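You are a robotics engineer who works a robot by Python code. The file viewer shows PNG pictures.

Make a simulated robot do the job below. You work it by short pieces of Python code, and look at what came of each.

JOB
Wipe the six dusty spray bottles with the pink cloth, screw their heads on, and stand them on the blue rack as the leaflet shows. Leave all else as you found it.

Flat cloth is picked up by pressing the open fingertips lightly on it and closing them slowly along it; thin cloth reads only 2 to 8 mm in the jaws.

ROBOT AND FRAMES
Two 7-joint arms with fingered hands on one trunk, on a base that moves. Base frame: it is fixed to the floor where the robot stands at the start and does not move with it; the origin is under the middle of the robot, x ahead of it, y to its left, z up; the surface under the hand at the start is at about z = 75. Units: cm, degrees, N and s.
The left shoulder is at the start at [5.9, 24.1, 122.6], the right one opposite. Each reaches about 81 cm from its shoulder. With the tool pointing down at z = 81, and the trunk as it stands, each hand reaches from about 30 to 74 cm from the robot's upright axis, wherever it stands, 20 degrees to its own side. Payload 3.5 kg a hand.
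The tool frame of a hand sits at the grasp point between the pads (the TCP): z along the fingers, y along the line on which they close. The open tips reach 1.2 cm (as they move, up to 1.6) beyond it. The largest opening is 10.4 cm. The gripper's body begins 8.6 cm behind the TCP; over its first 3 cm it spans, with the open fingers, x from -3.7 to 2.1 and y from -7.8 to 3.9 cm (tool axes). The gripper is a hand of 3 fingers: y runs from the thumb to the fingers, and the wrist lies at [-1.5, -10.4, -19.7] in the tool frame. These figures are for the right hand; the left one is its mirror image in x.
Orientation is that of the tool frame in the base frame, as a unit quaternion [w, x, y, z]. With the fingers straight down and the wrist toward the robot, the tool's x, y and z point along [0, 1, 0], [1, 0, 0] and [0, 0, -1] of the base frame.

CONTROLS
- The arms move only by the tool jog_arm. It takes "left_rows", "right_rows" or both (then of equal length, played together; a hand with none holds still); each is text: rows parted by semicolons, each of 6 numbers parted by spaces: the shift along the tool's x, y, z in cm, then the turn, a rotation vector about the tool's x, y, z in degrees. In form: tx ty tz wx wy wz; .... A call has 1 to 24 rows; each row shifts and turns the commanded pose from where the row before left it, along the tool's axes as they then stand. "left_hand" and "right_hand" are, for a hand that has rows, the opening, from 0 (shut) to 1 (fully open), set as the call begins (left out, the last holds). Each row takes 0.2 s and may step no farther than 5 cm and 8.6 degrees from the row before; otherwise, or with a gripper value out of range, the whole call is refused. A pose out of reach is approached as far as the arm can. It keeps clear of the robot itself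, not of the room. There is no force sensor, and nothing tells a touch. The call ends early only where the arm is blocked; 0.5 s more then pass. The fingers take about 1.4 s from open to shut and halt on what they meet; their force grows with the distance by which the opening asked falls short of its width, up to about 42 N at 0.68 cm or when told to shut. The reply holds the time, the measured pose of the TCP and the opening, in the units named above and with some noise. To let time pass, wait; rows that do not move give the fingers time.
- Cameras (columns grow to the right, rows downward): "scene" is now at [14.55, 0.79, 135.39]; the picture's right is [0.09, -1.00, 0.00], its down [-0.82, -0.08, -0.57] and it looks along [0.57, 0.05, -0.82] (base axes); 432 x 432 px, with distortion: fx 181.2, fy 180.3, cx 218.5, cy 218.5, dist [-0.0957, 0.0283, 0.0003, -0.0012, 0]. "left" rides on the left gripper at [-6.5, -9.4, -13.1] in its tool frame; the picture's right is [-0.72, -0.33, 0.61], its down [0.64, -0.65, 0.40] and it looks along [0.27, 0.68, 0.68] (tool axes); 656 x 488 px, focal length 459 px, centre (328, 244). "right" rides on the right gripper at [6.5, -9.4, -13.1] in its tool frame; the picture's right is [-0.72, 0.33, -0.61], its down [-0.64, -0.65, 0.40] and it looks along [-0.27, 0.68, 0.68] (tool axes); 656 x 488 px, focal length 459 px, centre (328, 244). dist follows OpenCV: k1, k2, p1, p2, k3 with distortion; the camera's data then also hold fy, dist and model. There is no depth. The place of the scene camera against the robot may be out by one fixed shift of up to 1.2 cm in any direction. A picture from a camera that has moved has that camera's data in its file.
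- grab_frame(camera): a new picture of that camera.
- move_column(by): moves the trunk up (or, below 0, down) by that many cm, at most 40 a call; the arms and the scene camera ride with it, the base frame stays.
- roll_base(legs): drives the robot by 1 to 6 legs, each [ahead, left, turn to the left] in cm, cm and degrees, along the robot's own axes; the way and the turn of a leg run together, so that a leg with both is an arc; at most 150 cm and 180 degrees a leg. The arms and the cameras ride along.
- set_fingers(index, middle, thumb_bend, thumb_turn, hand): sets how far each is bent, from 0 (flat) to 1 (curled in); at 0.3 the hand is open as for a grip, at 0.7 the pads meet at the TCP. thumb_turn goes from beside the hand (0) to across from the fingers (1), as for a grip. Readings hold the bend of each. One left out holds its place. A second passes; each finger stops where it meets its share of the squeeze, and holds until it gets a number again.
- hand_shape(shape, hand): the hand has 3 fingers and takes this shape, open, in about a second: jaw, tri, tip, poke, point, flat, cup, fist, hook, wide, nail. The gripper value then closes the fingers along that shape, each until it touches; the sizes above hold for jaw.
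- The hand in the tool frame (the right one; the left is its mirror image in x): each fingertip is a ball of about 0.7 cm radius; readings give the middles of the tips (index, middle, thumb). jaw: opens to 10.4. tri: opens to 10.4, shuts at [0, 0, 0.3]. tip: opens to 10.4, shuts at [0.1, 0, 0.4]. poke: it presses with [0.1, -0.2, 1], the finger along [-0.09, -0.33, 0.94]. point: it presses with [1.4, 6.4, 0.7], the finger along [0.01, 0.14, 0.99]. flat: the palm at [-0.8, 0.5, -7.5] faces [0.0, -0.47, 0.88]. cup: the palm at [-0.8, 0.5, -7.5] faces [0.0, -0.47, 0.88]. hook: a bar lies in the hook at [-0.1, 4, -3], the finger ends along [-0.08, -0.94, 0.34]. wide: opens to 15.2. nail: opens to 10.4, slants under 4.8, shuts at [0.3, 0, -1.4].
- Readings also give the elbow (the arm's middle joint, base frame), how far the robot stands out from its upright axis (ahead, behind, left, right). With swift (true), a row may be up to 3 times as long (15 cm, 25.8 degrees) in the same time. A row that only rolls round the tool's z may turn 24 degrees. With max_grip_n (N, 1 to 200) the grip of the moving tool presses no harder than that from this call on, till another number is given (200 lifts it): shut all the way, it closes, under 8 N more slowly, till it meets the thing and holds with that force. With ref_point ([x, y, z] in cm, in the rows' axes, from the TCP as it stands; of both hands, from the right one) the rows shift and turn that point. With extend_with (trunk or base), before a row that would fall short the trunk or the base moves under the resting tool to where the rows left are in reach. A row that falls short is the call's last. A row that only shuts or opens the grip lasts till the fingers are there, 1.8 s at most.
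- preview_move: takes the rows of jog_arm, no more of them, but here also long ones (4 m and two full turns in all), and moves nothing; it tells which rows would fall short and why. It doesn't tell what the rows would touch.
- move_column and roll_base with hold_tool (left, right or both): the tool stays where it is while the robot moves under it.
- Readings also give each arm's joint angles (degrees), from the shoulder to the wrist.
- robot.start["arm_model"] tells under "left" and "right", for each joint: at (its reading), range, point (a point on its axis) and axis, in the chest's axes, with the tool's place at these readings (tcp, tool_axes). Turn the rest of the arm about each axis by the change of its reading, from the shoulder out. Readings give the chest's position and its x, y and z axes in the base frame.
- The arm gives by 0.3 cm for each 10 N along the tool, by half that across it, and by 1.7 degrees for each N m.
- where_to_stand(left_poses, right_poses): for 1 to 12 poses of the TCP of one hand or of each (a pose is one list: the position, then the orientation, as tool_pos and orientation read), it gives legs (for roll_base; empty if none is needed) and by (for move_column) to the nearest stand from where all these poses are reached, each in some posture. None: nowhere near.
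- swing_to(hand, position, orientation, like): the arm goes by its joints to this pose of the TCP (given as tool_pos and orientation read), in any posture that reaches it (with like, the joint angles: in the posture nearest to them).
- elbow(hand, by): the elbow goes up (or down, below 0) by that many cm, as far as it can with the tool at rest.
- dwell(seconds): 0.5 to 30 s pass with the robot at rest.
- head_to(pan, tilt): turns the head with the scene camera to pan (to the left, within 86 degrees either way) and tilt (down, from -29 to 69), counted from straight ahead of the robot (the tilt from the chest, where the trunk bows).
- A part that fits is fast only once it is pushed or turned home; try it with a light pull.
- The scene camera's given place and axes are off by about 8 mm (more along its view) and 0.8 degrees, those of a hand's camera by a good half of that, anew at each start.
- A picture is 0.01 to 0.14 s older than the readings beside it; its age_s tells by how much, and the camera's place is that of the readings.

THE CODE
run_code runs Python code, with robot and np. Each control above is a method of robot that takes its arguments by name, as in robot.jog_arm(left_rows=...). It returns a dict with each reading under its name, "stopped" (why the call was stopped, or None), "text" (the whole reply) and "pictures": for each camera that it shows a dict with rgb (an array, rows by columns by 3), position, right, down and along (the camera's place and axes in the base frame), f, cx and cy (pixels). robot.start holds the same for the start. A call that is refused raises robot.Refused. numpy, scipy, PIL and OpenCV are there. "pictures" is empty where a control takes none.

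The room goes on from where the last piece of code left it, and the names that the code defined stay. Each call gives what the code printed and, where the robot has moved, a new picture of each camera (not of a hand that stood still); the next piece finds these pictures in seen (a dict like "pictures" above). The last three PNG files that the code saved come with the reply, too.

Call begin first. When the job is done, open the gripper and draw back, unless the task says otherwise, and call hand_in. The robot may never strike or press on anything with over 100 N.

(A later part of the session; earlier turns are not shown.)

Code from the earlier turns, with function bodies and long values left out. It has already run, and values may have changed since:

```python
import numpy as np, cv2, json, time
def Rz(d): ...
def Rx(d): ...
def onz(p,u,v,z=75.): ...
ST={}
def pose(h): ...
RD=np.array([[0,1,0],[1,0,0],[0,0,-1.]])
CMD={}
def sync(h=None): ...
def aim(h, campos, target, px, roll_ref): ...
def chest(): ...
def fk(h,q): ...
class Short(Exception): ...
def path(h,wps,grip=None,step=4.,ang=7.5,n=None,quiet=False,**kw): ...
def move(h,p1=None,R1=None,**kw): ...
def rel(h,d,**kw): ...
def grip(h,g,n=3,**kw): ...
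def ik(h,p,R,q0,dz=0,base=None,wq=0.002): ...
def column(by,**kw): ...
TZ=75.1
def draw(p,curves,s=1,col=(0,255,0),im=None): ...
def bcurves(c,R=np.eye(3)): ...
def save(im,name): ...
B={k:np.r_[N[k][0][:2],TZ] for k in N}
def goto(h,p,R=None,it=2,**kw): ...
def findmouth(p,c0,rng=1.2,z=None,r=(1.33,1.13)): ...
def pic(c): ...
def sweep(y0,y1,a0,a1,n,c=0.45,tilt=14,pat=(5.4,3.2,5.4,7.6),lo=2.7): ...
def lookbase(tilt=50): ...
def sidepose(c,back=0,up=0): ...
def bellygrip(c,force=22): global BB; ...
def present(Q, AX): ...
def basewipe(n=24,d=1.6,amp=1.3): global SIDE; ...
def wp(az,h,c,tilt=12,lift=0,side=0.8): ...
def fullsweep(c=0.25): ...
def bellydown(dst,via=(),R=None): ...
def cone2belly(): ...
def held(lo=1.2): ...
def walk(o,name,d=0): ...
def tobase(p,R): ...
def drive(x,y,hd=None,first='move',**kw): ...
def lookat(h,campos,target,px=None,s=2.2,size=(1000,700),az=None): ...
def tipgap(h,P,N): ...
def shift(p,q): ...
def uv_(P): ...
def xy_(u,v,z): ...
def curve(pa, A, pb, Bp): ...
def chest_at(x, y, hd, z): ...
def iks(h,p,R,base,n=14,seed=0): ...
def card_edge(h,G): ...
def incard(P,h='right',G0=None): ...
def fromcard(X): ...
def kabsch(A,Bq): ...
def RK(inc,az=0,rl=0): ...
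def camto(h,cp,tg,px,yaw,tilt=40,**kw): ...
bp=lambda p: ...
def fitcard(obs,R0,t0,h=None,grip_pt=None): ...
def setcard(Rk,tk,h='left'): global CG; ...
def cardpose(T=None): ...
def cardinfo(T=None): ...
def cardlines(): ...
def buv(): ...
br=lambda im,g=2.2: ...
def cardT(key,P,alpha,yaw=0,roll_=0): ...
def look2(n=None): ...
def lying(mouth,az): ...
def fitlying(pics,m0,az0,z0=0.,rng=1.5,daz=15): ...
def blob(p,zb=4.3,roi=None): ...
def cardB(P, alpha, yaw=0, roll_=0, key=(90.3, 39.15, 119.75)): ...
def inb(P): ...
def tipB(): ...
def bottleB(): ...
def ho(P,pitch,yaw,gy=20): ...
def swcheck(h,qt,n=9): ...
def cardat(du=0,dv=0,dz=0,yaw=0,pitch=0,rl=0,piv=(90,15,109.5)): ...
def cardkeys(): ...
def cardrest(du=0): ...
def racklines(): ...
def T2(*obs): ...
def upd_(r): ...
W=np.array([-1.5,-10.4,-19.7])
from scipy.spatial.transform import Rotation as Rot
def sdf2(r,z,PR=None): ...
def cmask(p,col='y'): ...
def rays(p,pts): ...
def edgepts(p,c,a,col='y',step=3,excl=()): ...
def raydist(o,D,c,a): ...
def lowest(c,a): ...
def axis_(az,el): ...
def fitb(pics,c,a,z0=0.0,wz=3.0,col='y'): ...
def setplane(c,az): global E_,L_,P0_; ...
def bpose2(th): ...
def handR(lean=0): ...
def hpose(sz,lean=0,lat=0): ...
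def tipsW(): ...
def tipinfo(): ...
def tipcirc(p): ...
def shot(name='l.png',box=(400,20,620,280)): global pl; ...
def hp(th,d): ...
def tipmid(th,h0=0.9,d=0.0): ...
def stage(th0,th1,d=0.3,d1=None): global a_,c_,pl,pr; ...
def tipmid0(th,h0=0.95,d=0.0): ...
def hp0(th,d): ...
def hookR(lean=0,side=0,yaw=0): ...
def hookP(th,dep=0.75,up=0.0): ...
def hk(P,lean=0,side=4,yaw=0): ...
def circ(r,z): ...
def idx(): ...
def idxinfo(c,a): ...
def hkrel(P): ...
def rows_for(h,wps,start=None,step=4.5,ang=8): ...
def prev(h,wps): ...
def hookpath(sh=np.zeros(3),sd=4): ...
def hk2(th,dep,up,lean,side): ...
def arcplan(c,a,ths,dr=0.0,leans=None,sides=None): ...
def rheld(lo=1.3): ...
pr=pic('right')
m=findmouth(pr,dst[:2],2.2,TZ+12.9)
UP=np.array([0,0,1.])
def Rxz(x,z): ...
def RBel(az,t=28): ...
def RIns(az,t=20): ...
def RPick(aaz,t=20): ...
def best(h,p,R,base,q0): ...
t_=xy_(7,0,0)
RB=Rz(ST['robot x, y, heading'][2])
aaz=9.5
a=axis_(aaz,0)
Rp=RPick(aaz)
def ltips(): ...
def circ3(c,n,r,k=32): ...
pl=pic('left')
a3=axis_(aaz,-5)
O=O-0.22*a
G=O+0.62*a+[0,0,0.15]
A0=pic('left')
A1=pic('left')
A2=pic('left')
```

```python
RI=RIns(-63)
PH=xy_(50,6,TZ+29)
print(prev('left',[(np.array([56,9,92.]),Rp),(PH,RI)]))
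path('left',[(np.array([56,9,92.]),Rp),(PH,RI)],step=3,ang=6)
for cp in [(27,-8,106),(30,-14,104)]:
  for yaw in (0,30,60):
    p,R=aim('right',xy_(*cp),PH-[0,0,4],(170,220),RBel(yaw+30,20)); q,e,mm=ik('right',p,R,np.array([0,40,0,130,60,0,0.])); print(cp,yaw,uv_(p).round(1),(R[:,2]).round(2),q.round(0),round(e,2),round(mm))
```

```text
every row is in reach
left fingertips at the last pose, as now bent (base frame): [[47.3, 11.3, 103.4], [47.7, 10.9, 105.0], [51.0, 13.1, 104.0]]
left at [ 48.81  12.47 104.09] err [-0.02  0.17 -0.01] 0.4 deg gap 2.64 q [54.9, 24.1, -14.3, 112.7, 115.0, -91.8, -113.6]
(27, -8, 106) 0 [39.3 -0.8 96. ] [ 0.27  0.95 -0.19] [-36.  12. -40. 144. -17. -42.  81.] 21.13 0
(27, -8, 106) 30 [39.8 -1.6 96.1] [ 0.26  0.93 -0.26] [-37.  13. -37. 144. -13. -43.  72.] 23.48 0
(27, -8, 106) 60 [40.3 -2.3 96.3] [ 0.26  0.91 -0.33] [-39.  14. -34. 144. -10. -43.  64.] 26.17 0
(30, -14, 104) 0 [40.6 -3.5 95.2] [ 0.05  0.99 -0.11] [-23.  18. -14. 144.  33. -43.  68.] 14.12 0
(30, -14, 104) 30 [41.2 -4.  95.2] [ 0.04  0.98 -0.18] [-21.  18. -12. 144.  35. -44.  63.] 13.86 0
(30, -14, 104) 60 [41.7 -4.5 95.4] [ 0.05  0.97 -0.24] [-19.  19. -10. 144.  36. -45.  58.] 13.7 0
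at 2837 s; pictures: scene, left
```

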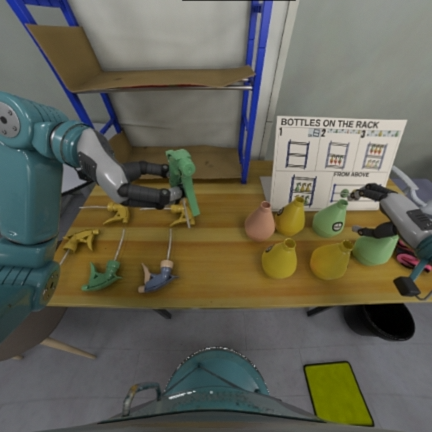

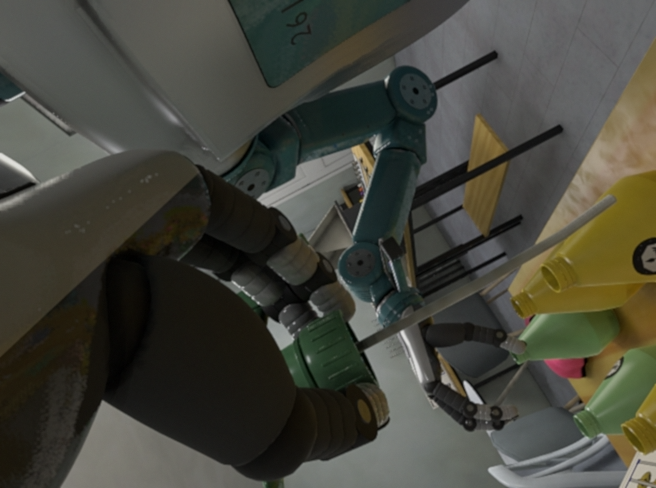

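```python
def rside(c,az,back=0,up=0):
    R=RBel(az); return np.array([c[0],c[1],c[2]+3.75+up])-R[:,2]*(0.05+back),R
sync('right')
c=B['g1']; az=20
wps=[(np.array([55,-38,97.]),Rz(-25)@RB@RD@Rx(-50)),rside(c,az,9,8),rside(c,az,8,1)]
print(prev('right',wps))
path('right',wps,grip=1.0,step=3,ang=6)
pr=pic('right'); m=findmouth(pr,c[:2],1.2,TZ+12.9); print(m,ST['right_fingertips'])
save(draw(pr,bcurves(c)),'r.png')
```

```text
right hand would fall short: row 1, 2 (row 1: joint 4 at its end (1 is at the shoulder); short by 13.7 cm and 36.0 degrees; another posture of the arm reaches the last pose; with extend_with the robot looks for a place from which the rows are in reach)
right fingertips at the last pose, as now bent (base frame): [[51.7, -43.7, 8
Traceback (most recent call last):
  File "code320", line 7, in <module>
    path('right',wps,grip=1.0,step=3,ang=6)
    ~~~~^^^^^^^^^^^^^^^^^^^^^^^^^^^^^^^^^^^
Short: chunk 0: right hand would fall short: row 1, 2, 3, 4, 5, 8 (row 1: joint 4 at its end (1 is at the shoulder); short by 1.6 cm and 4.0 degrees; another posture of the arm reaches the last pose; with extend_with the robot looks for a place from which the rows are in reach)
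right fingertips at the last pose, as now bent (base frame): [[51.7, -43.7, 84.0], [50.9, -43.9, 82.5], [48.8, -37.0, 83.5]]
at 2837 s; pictures: scene
```

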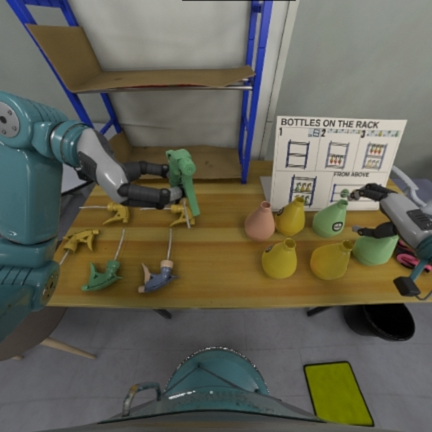

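```python
c0=chest(); SH=c0[0]+c0[1]@np.array([2,-24.05,0])
for q4 in (120,130,140,144):
    o=fk('right',np.array([20,8,-24,q4,47,-9,103.])); print(q4,round(np.linalg.norm(o[0]+o[1]@W-SH),1),end=' | ')
column(10); t_=xy_(2.5,0,0); drive(t_[0],t_[1],7.3); RB=Rz(ST['robot x, y, heading'][2]); sync('left'); sync('right')
print(pose('right')[0],pose('left')[0])
wps=[(np.array([52,-38,98.]),Rot.from_matrix(RBel(az)).as_matrix()@Rz(-45)),rside(c,az,9,7),rside(c,az,8,1)]
print(np.degrees(Rot.from_matrix(pose('right')[1].T@wps[0][1]).magnitude()),np.degrees(Rot.from_matrix(pose('right')[1].T@wps[1][1]).magnitude()))
print(prev('right',[(np.array([52,-38,98.]),pose('right')[1])]+wps[1:]))
```

```text
120 34.1 | 130 29.8 | 140 25.4 | 144 23.5 | chest [11.32, 1.91, 120.55] [0.984, 0.1247, -0.1276] L [ 48.88  12.4  114.01] R [ 57.41 -25.   102.43]
base [2.26, 0.19, 7.2] L [ 44.53  11.21 114.1 ] R [ 53.01 -26.09 102.44]
[ 53.01 -26.09 102.44] [ 44.53  11.21 114.11]
47.56981670966556 89.58520401208516
every row is in reach
right fingertips at the last pose, as now bent (base frame): [[51.8, -43.6, 83.9], [51.0, -43.8, 82.4], [49.0, -36.9, 83.4]]
at 2843 s; pictures: scene, right, left
```

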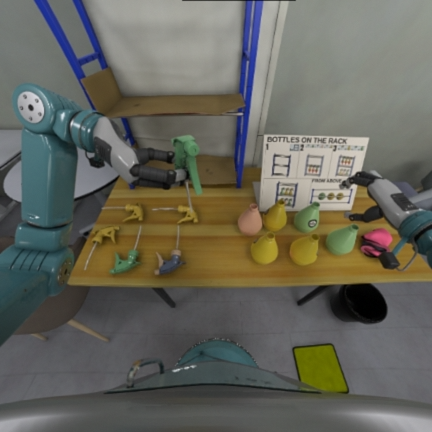

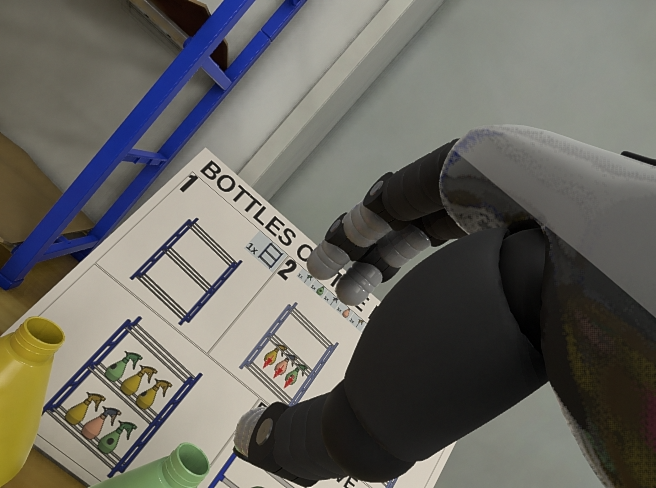

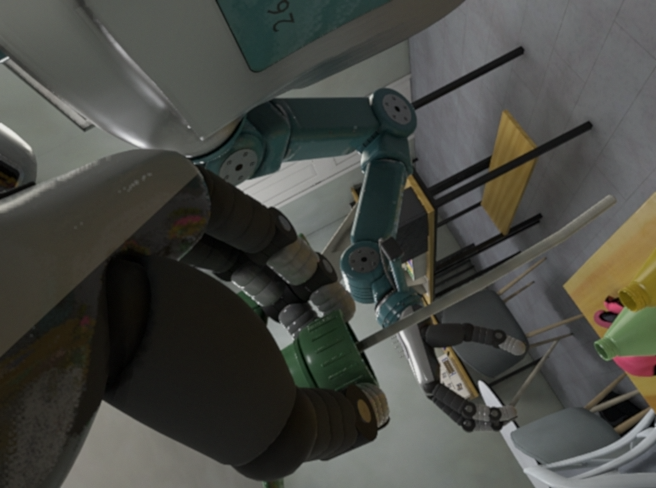

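```python
path('right',[(np.array([50,-38,99.]),pose('right')[1])]+wps[1:],grip=1.0,step=3,ang=6)
pr=pic('right'); m=findmouth(pr,c[:2],1.2,TZ+12.9); print(m,ST['right_fingertips'])
save(draw(pr,bcurves(c)),'r.png')
```

```text
right at [ 49.96 -40.43  83.65] err [0.14 0.   0.02] 0.2 deg gap 10.36 q [-15.3, 2.3, 31.0, 114.4, 12.2, -27.7, 73.6]
(array([ 56.84, -37.84,  75.1 ]), np.float64(15.954972416914059)) [[0.6, 5.81, 0.34], [-1.12, 5.88, 0.39], [-0.05, -5.92, 0.24]]
at 2848 s; pictures: scene, right, r.png
```

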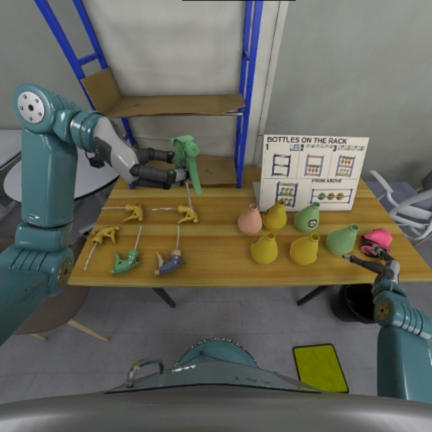

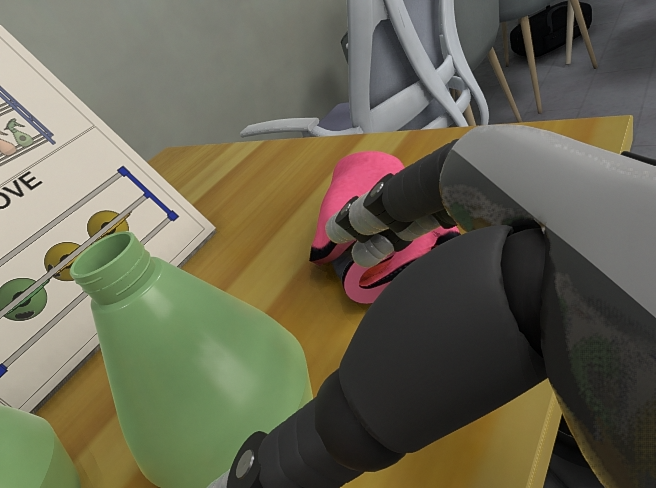

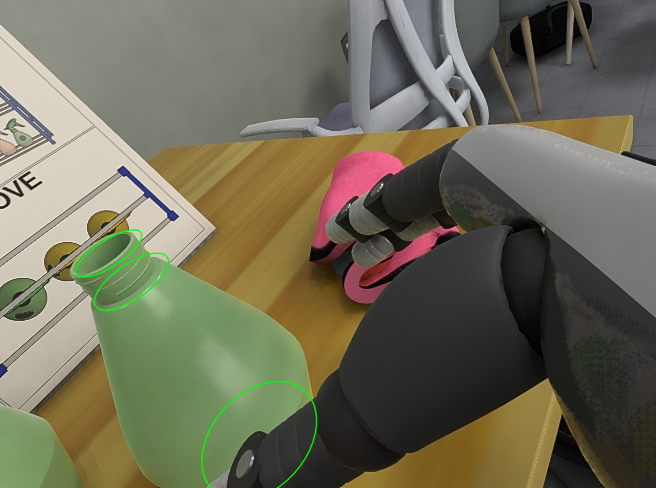

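```python
def rheld(lo=7.6):
    if ST['right_finger_gap']<lo: raise Short('right grip gap %.2f'%ST['right_finger_gap'])
def rgrip(c,az,force=22):
    global RBB
    move('right',*rside(c,az,4.5),quiet=True); sync('right')
    goto('right',*rside(c,az),it=1,step=1.5)
    grip('right',0.0,n=5,max_grip_n=force); rheld()
    tp,tR=pose('right'); RBB=(tR.T@(np.array(c)-tp),tR.T@UP)
def rb(c,az,up=0):
    R=RBel(az); return np.array(c)+[0,0,up]-R@RBB[0],R
c=np.array([56.75,-37.8,TZ]); rgrip(c,20)
WS=xy_(48,1,TZ)
path('right',[rb(c,20,4)],step=1.5); rheld()
wps=[rb(c+[-1,0,0],22,15.5),rb((c+WS)/2+[-3,0,0],45,15.5),rb(WS,68,14),rb(WS,68,2)]
print(prev('right',wps))
path('right',wps,step=3,ang=5); rheld()
goto('right',*rb(WS,68,0.05),it=1,step=0.7)
pr=pic('right'); m=findmouth(pr,WS[:2],1.2,TZ+12.9); print(m,WS,ST['right_fingertips'])
save(draw(pr,bcurves(WS)),'r.png')
```

```text
right goto [ 56.71 -37.88  78.87] err [ 0.   -0.06 -0.  ] 0.3 q [-1.0, -1.1, 28.7, 97.0, 4.7, -21.0, 70.3]
right gap 8.79 tips [[0.59, 4.81, 0.49], [-1.18, 4.69, 0.44], [0.07, -5.0, 0.42]] bend [0.38, 0.4, 0.35, 0.98]
right at [ 56.69 -38.02  82.81] err [-0.04 -0.14 -0.09] 0.5 deg gap 8.79 q [-1.5, -0.8, 28.8, 105.5, 3.8, -29.3, 71.8]
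every row is in reach
right fingertips at the last pose, as now bent (base frame): [[52.5, 5.9, 81.0], [51.9, 5.1, 79.5], [43.2, 9.3, 80.5]]
right at [47.55  6.89 80.53] err [ 0.02 -0.13 -0.37] 0.5 deg gap 8.71 q [1.7, 9.7, -38.8, 102.9, -33.7, -31.4, 113.0]
right goto [47.57  7.08 78.93] err [ 0.04  0.06 -0.02] 0.4 q [1.5, 8.3, -37.7, 98.9, -34.9, -27.5, 114.1]
(array([47.88,  7.33, 75.1 ]), np.float64(15.985199422347803)) [47.48  7.09 75.1 ] [[0.49, 4.71, 0.43], [-1.14, 4.51, 0.38], [0.04, -5.13, 0.4]]
at 2863 s; pictures: scene, right, r.png
```

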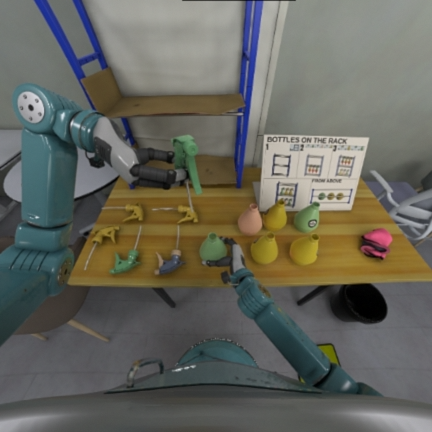

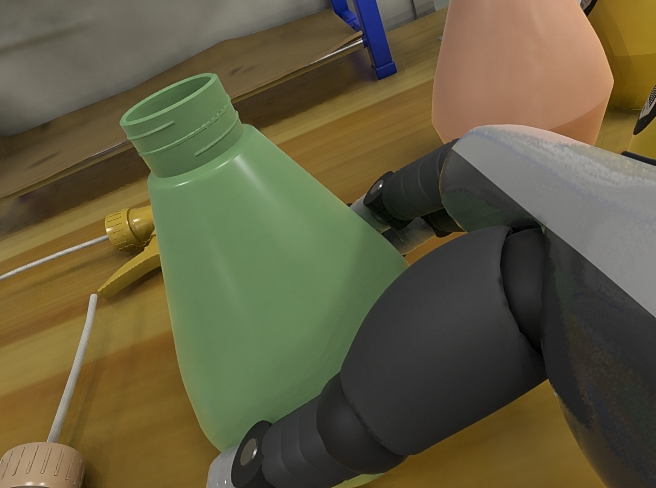

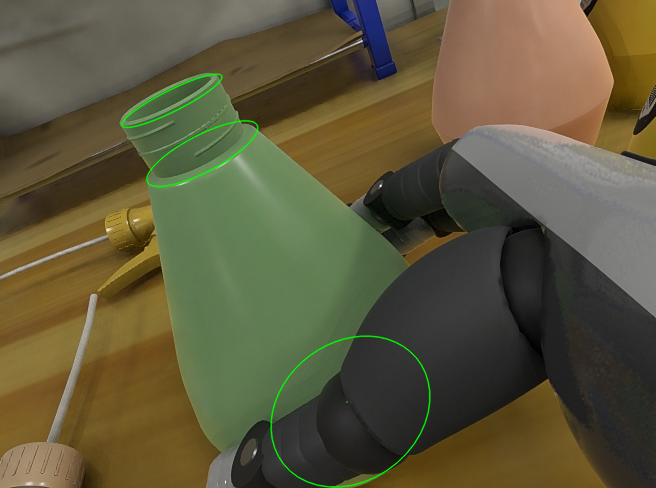

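```python
Pt,e=T2((pl,632,233),(A0,608,194)); print(Pt,e)
Po,e=T2((pl,411.5,372),(A0,353.5,348)); print(Po,e)
def camT(p):   # tool pose of the hand at the time of the picture, from the camera's pose
    Rc=np.c_[p['right'],p['down'],p['along']]; return Rc,np.array(p['position'])
CAMT={'left':(np.array([-6.5,-9.4,-13.1]),np.array([[-0.72,-0.33,0.61],[0.64,-0.65,0.40],[0.27,0.68,0.68]]).T)}
q=pic('left'); tp,tR=pose('left'); Rc,pc=camT(q); CAMT['left']=(tR.T@(pc-tp),tR.T@Rc); print(CAMT['left'])
def toolof(p,h='left'):
    Rc,pc=camT(p); R=Rc@CAMT[h][1].T; return pc-R@CAMT[h][0],R
tp0,tR0=toolof(A0); TIPt=tR0.T@(Pt-tp0); Ot=tR0.T@(Po-tp0); print(TIPt,Ot,np.linalg.norm(TIPt-Ot))
```

```text
[45.47  3.18 75.91] [[-1.5, 0.7], [1.7, -0.8]]
[56.78  6.88 77.3 ] [[0.2, -0.7], [-0.2, 0.8]]
(array([ -6.87,  -8.8 , -13.41]), array([[-0.72,  0.64,  0.26],
       [-0.33, -0.65,  0.68],
       [ 0.61,  0.41,  0.68]]))
[-11.46   1.37   5.02] [-0.87 -0.39 -0.3 ] 11.981896046326137
at 2863 s; pictures: none, as the robot has not moved
```

```python
Pt=onz(A0,608,194,76.6); Po=onz(A0,353.5,348,76.75); TIPt=tR0.T@(Pt-tp0); Ot=tR0.T@(Po-tp0); print(TIPt,Ot,np.linalg.norm(TIPt-Ot))
At=tR0.T@axis_(9.5,-1); print(At)
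def insR(az,At):   # tool orientation with the head's axis vertical, tool z at azimuth az
    z=np.array([0,0,1.]); z=z-At*(z@At); z/=np.linalg.norm(z)
    e=axis_(az,0); return np.c_[UP,e,np.cross(UP,e)]@np.c_[At,z,np.cross(At,z)].T
RI=insR(-63,At); MO=np.array([47.8,7.3,TZ+12.9])
sync('left')
wps=[(MO+[0,0,6]-RI@TIPt,RI),(MO+[0,0,2]-RI@TIPt,RI)]
print(prev('left',wps+[(MO+[0,0,-1.2]-RI@Ot,RI)]))
path('left',wps[:1],step=2.5); goto('left',*wps[1],it=1,step=1.5)
pl=pic('left'); pr=pic('right')
def headW():
    p,R=pose('left'); return p+R@Ot,R@At,p+R@TIPt
def hlines():
    o,a,t=headW(); return [circ3(o,a,1.62),np.array([o,t]),circ3(MO,UP,1.33)]
save(draw(pl,hlines()),'l.png'); save(draw(pr,hlines()),'r.png')
```

```text
[-11.2    0.93   4.19] [-0.66 -0.05  0.2 ] 11.305919171196912
[ 0.95  0.   -0.33]
every row is in reach
left fingertips at the last pose, as now bent (base frame): [[46.4, 6.3, 86.8], [46.7, 5.8, 88.4], [50.1, 8.1, 87.4]]
left at [ 48.61   7.99 105.8 ] err [ 0.11 -0.03 -0.15] 0.4 deg gap 2.64 q [47.5, 15.0, -18.9, 92.4, 104.0, -95.1, -132.7]
left goto [ 48.51   8.07 101.77] err [ 0.01  0.05 -0.18] 0.2 q [43.1, 15.2, -19.3, 90.7, 102.4, -94.6, -139.3]
at 2868 s; pictures: scene, left, l.png, r.png
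```

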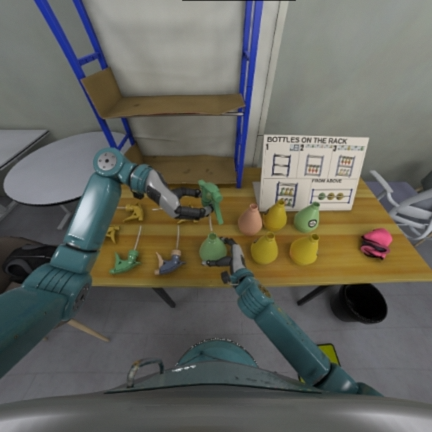

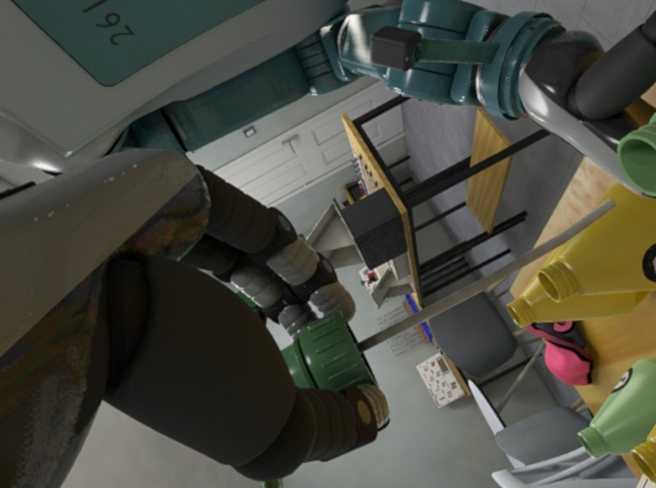

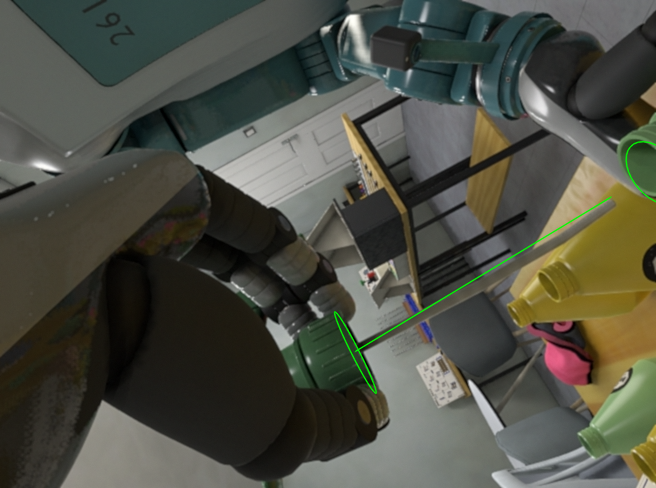

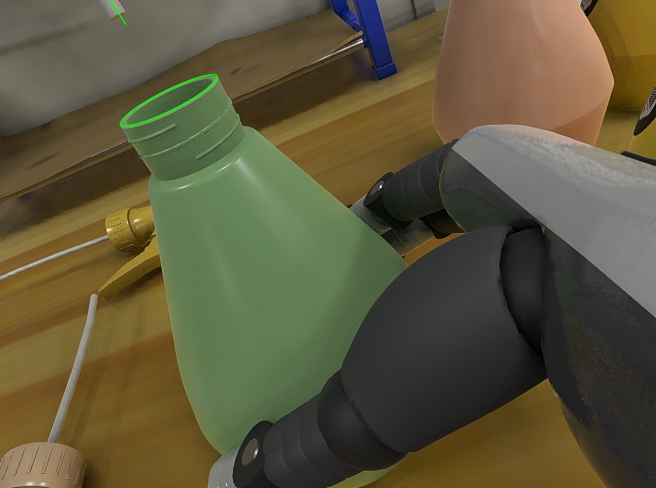

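```python
Pt,e=T2((pl,612,203),(pr,118,16)); Pm,e2=T2((pl,644,162),(pr,170,101)); print(Pt,e,Pm,e2,headW())
tp,tR=toolof(pl); TIPt=tR.T@(Pt-tp); Ot=Ot+np.array([-0.2,0,0.05]); print(TIPt)
MO=np.array([Pm[0],Pm[1],TZ+12.9])
pa=MO+[0,0,-1.0]-RI@TIPt; pb=MO+[0,0,1.0]-RI@Ot; pm=(pa+pb)/2; pm[:2]=0.35*pa[:2]+0.65*pb[:2]
print(pa,pb)
path('left',[(pa,RI),(pm,RI),(pb,RI)],step=1.2)
pl=pic('left'); pr=pic('right')
save(np.array(draw(pl,hlines(),s=3))[750:1350,900:1600],'l.png'); save(np.array(draw(pr,hlines(),s=3))[0:650,100:900],'r.png')
```

```text
[48.09  7.48 90.01] [[-0.1, 0.2], [0.1, 0.2]] [47.29  7.14 87.98] [[-1.3, 1.7], [-0.4, 3.0]] (array([ 48.55,   8.11, 101.08]), array([-0.,  0.,  1.]), array([47.84,  7.32, 89.82]))
[-11.01   0.49   4.12]
[47.61  7.65 98.75] [47.26  7.08 89.9 ]
left at [46.95  7.11 89.77] err [-0.31  0.03 -0.13] 0.4 deg gap 2.64 q [33.6, 13.8, -22.3, 80.7, 97.2, -92.1, -158.2]
at 2871 s; pictures: scene, left, l.png, r.png
```

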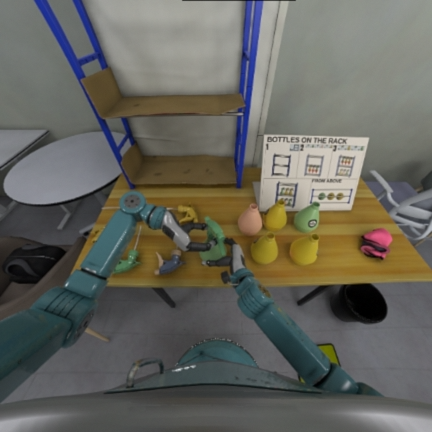

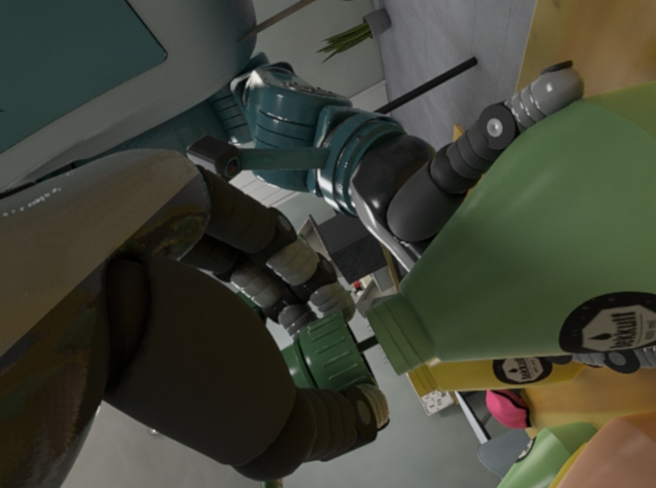

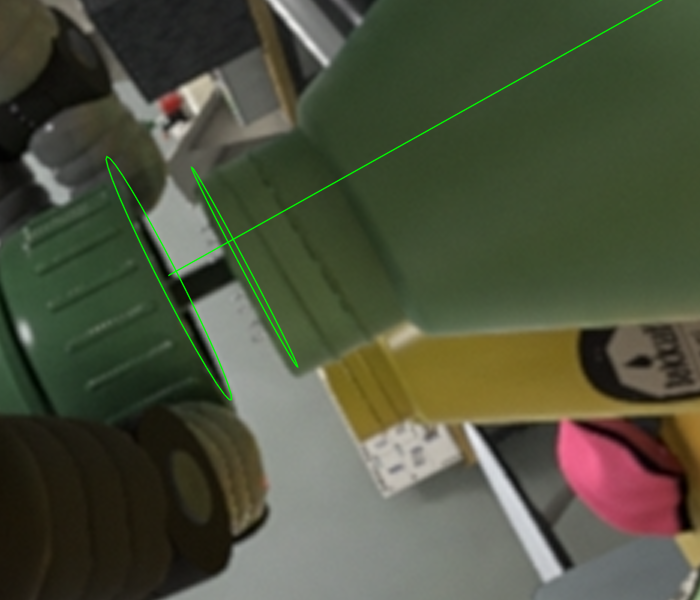

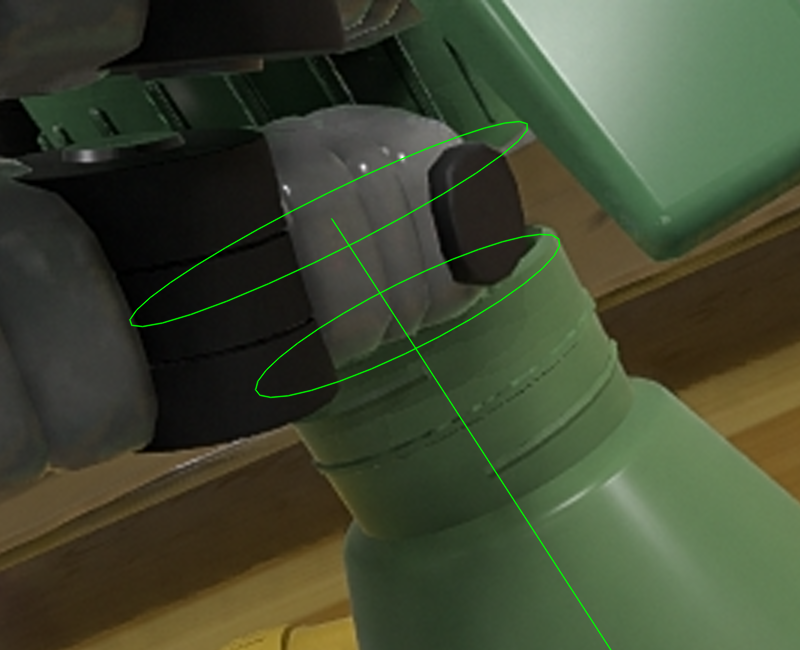

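```python
pb=pb+[0.02,-0.12,0]
goto('left',pb+[0,0,-0.75],RI,it=2,step=0.4)
def seatshot(tag=''):
    global pl,pr
    pl=pic('left'); pr=pic('right')
    a=np.array(draw(pl,[],s=4))[1080:1760,1160:1900]; b=np.array(draw(pr,[],s=3))[0:680,150:900]
    save(np.hstack([br(a,1.5),b]),'a%s.png'%tag)
seatshot()
```

```text
left goto [47.36  6.86 89.16] err [ 0.08 -0.1   0.01] 0.4 q [34.2, 13.2, -22.8, 79.0, 96.6, -92.0, -158.6]
at 2874 s; pictures: scene, left, a.png
```

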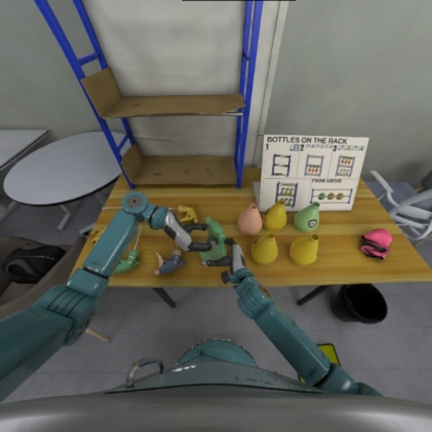

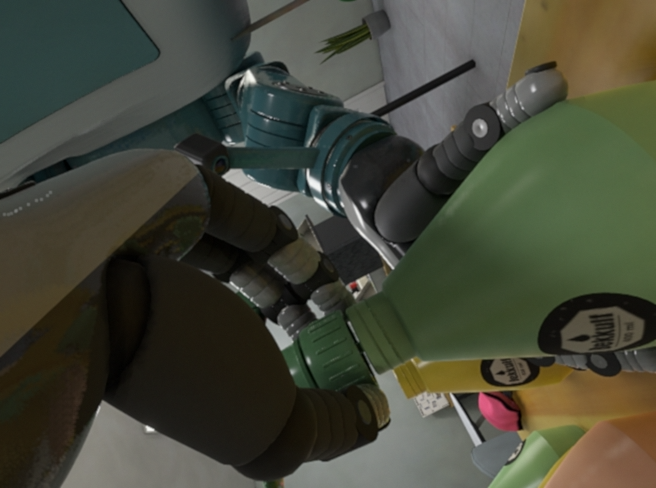

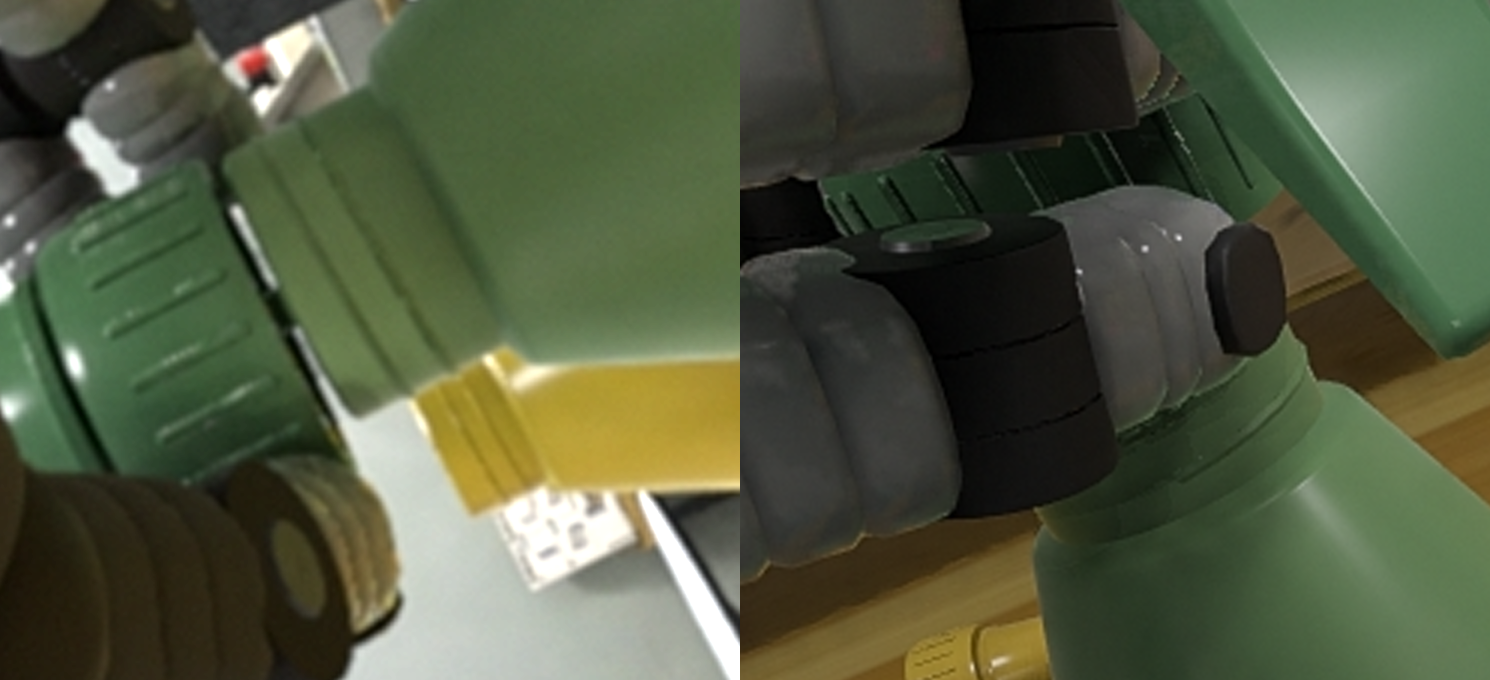

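```python
rel('left',np.array([-0.12,0.14,0]),step=0.3)
rel('left',np.array([0,0,-0.8]),step=0.2)
print(ST['left_fingertips'],pose('right')[0])
seatshot()
```

```text
left at [47.25  6.92 89.04] err [ 0.09 -0.18 -0.11] 0.4 deg gap 2.68 q [34.0, 13.4, -22.7, 79.2, 96.7, -92.1, -158.6]
left at [47.26  7.09 88.52] err [ 0.1  -0.01  0.17] 0.1 deg gap 2.67 q [33.9, 13.3, -22.8, 78.0, 96.6, -92.0, -160.0]
[[-0.77, 1.88, 0.33], [1.27, 1.88, 0.41], [0.23, -2.19, 0.12]] [47.56  7.09 78.95]
at 2876 s; pictures: scene, left, a.png
```

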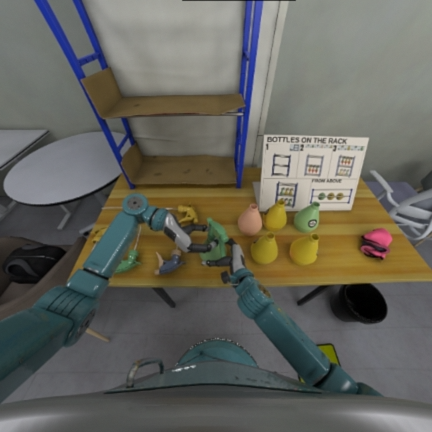

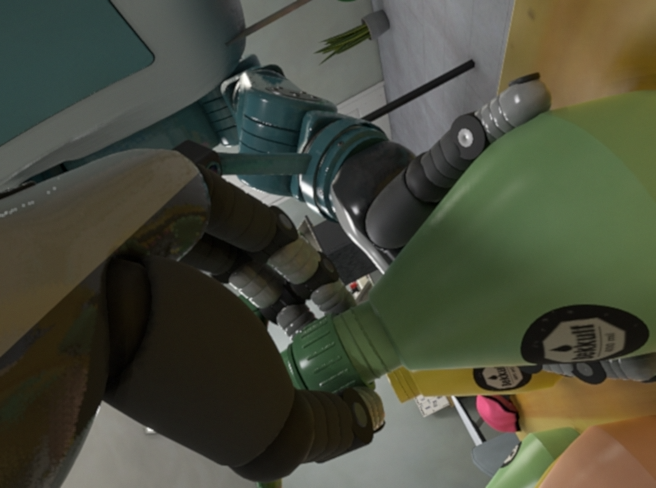

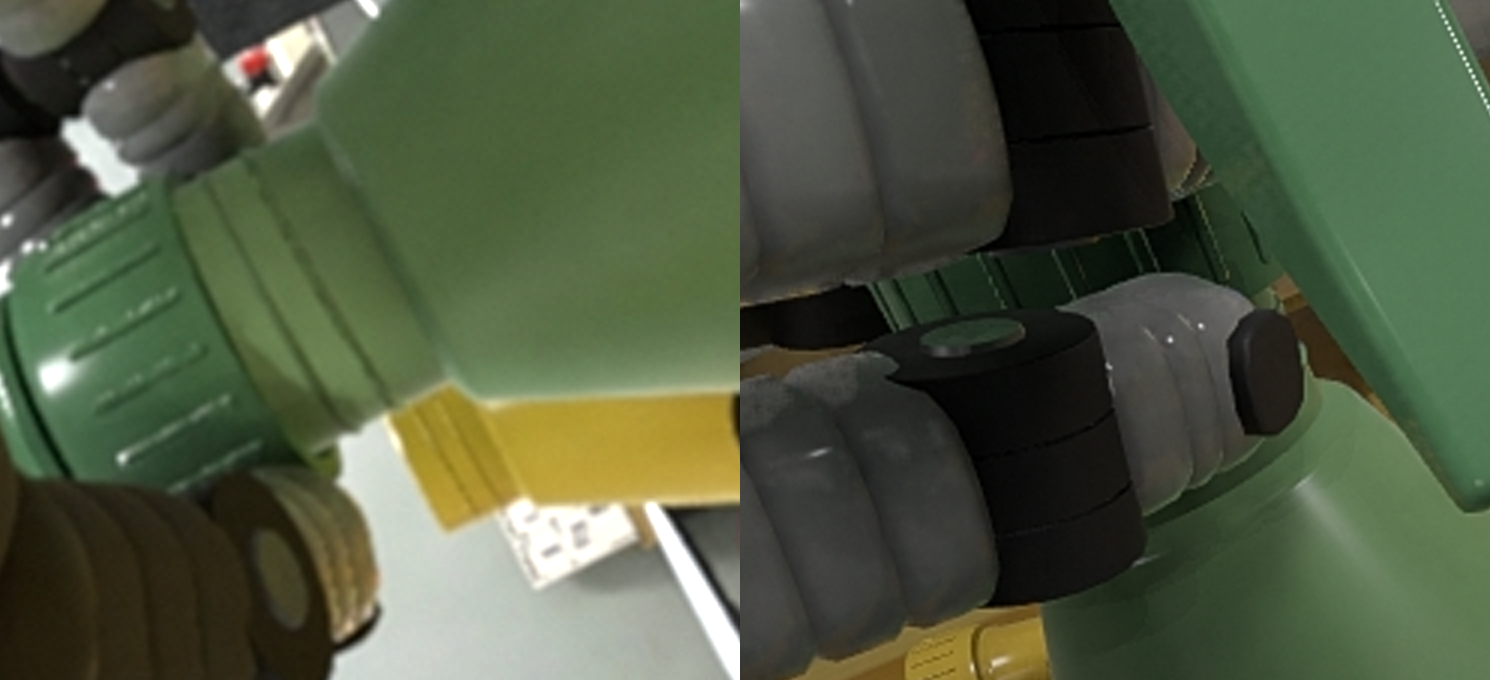

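```python
def turnabout(h,c,angs,dz=0.0):
    p,R=CMD[h]; out=[]
    for i,an in enumerate(angs):
        Q=Rz(an); out.append((np.array([c[0],c[1],0])+Q@(p-[c[0],c[1],0])+[0,0,dz*(i+1)/len(angs)],Q@R))
    return out
print(ST["left joints allow a turn about the tool's z of"])
for an in (-20,-40,-60,30): print(an,prev('left',turnabout('left',MO,np.linspace(0,an,6)[1:]))[:150])
for an in (20,40): print('R',an,prev('right',turnabout('right',MO,np.linspace(0,an,6)[1:]))[:150])
```

```text
[20.0, -150.0]
-20 left hand would fall short: row 5 (row 5: joint 7 at its end (1 is at the shoulder); short by 0.0 cm and 4.0 degrees; another posture of the arm reach
-40 left hand would fall short: row 3, 4, 5 (row 3: joint 7 at its end (1 is at the shoulder); short by 0.0 cm and 8.0 degrees; the last pose is in reach 
-60 left hand would fall short: row 2, 3, 4, 5 (row 2: joint 7 at its end (1 is at the shoulder); short by 0.0 cm and 8.0 degrees; the last pose is in rea
30 every row is in reach
left fingertips at the last pose, as now bent (base frame): [[46.3, 5.5, 87.5], [46.8, 5.0, 89.3], [48.6, 8.7, 88.4]]
R 20 every row is in reach
right fingertips at the last pose, as now bent (base frame): [[52.3, 7.9, 79.2], [52.2, 7.1, 77.7], [42.5, 7.9, 78.7]]
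R 40 every row is in reach
right fingertips at the last pose, as now bent (base frame): [[51.8, 9.5, 79.2], [52.0, 8.7, 77.7], [42.6, 6.1, 78.7]]
at 2876 s; pictures: scene
```

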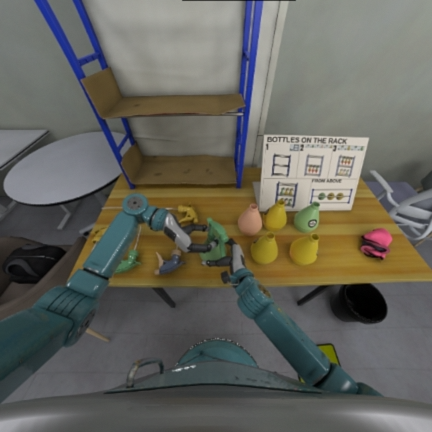

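```python
p,R=CMD['left']; p=p.copy()
wps=[(p+[r*np.cos(t),r*np.sin(t),0],R) for r,t in zip(np.r_[np.linspace(0.08,0.25,10),0.25*np.ones(6),0.1,0],np.arange(18)*0.9)]
path('left',wps,step=1.0)
print(ST['left_fingertips'],pose('right')[0])
seatshot()
```

```text
left at [47.12  7.03 88.4 ] err [-0.04 -0.07  0.05] 0.3 deg gap 2.53 q [33.7, 13.3, -22.7, 77.9, 96.4, -92.0, -160.0]
[[-0.52, 1.83, 0.4], [1.11, 1.84, 0.34], [-0.09, -2.17, 0.22]] [47.55  7.08 78.97]
at 2880 s; pictures: scene, a.png
```

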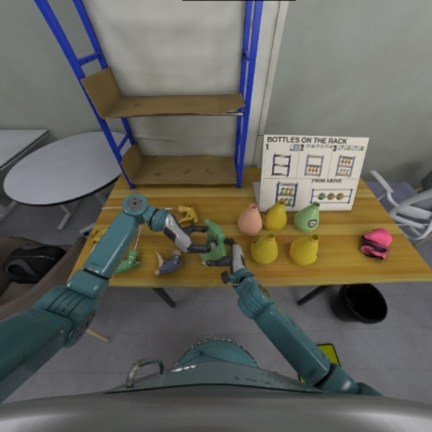

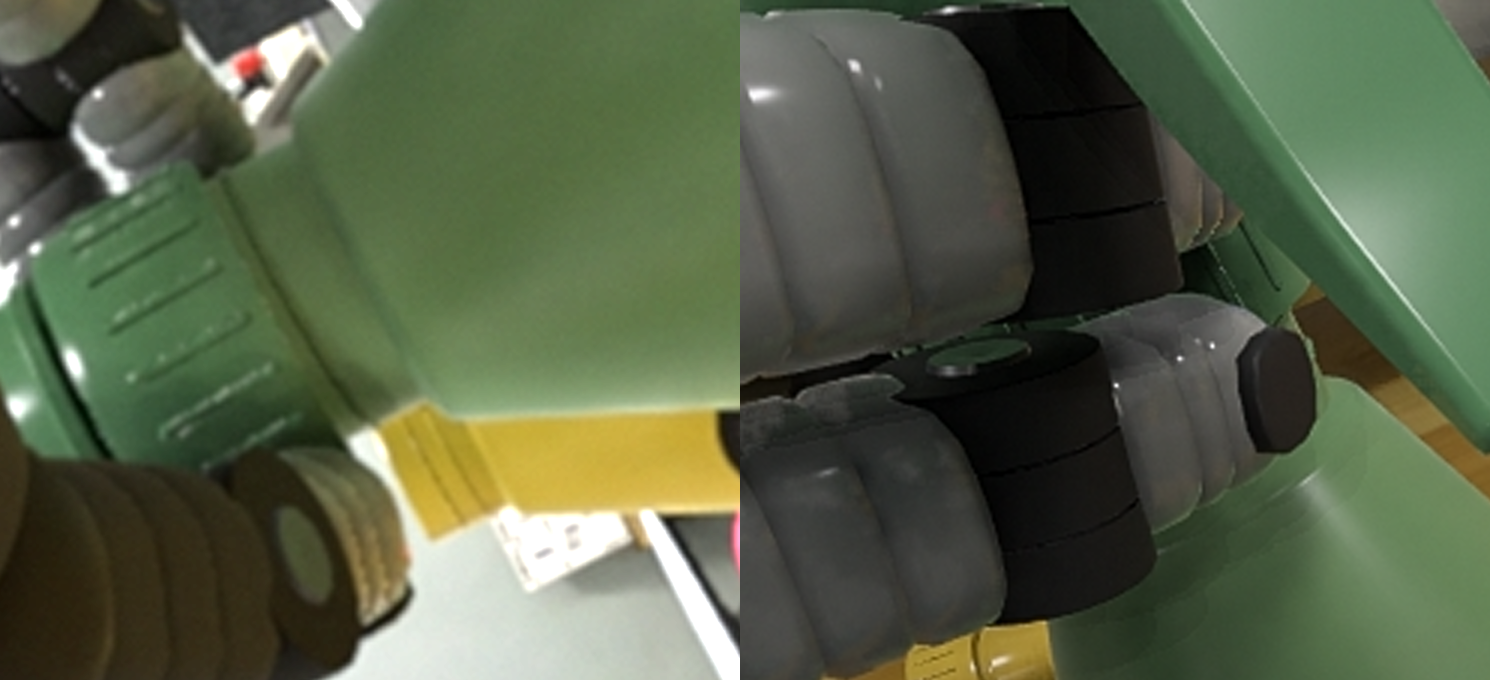

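```python
rel('left',np.array([0,0,-0.5]),step=0.15)
print(ST['left_fingertips'],pose('right')[0])
seatshot()
```

```text
left at [47.23  7.13 88.01] err [0.07 0.03 0.16] 0.3 deg gap 2.48 q [33.7, 13.2, -22.8, 77.1, 96.2, -92.0, -161.0]
[[-0.52, 1.83, 0.4], [1.11, 1.84, 0.34], [-0.04, -2.2, 0.38]] [47.56  7.07 78.97]
at 2881 s; pictures: scene, left, a.png
```

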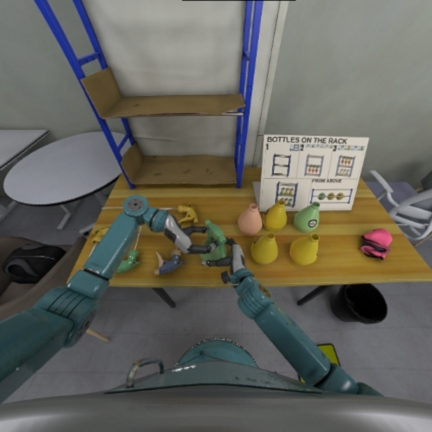

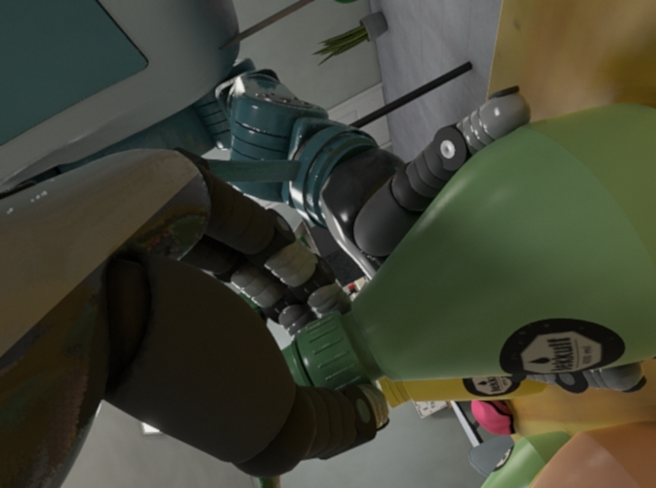

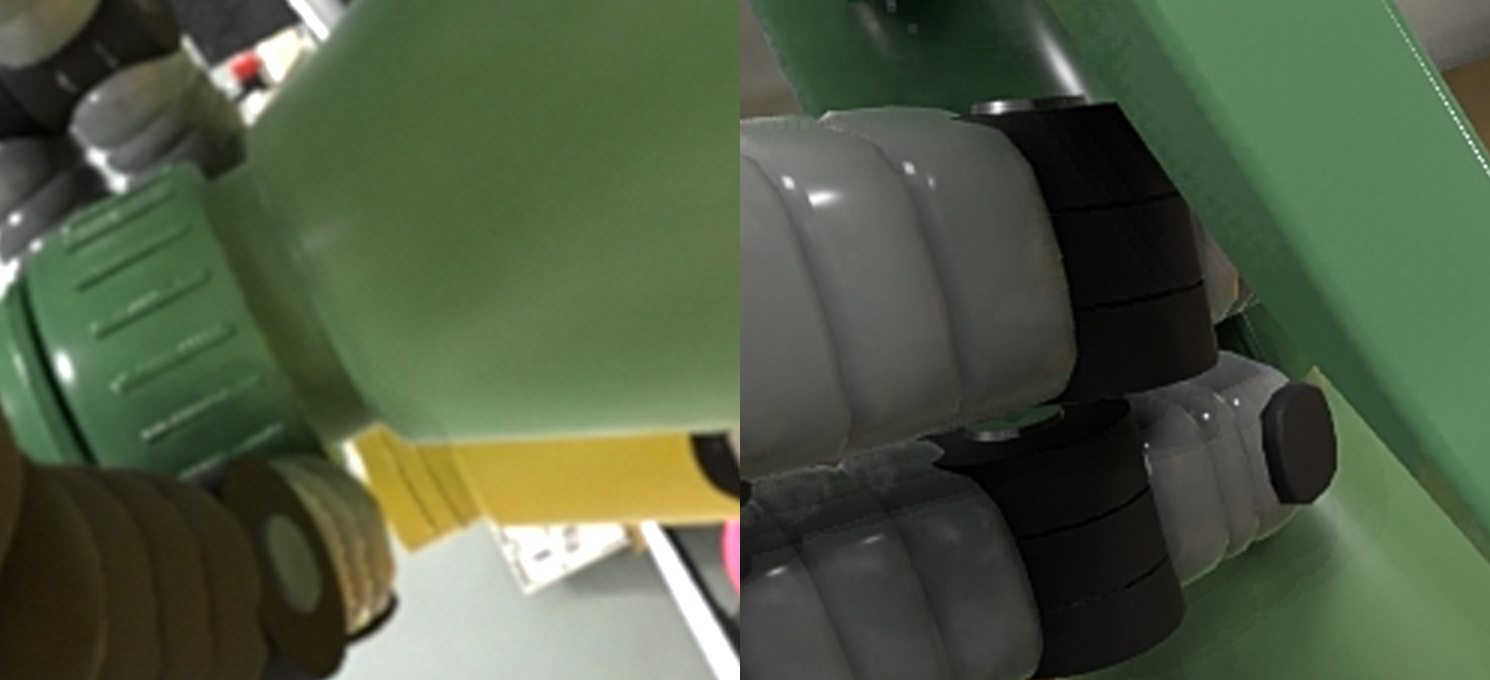

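```python
rel('left',np.array([0,0,0.1]),step=0.2,quiet=True)
grip('left',0.36,n=3); grip('left',0.5,n=2)
R=CMD['left'][1]
rel('left',-R[:,2]*7,step=1.5)
pl=pic('left'); pr=pic('right'); save(pl['rgb'],'l.png'); save(pr['rgb'],'r.png')
```

```text
left gap 3.65 tips [[-0.55, 2.53, 0.42], [1.09, 2.62, 0.39], [0.13, -2.72, 0.27]] bend [0.56, 0.55, 0.56, 1.0]
left gap 5.18 tips [[-0.57, 3.29, 0.45], [1.08, 3.33, 0.42], [-0.05, -3.4, 0.27]] bend [0.5, 0.5, 0.5, 1.0]
left at [44.31 13.14 90.29] err [0.15 0.14 0.06] 0.4 deg gap 5.22 q [28.9, 21.3, -17.2, 86.9, 102.0, -96.6, -157.4]
at 2885 s; pictures: scene, left, l.png, r.png
```

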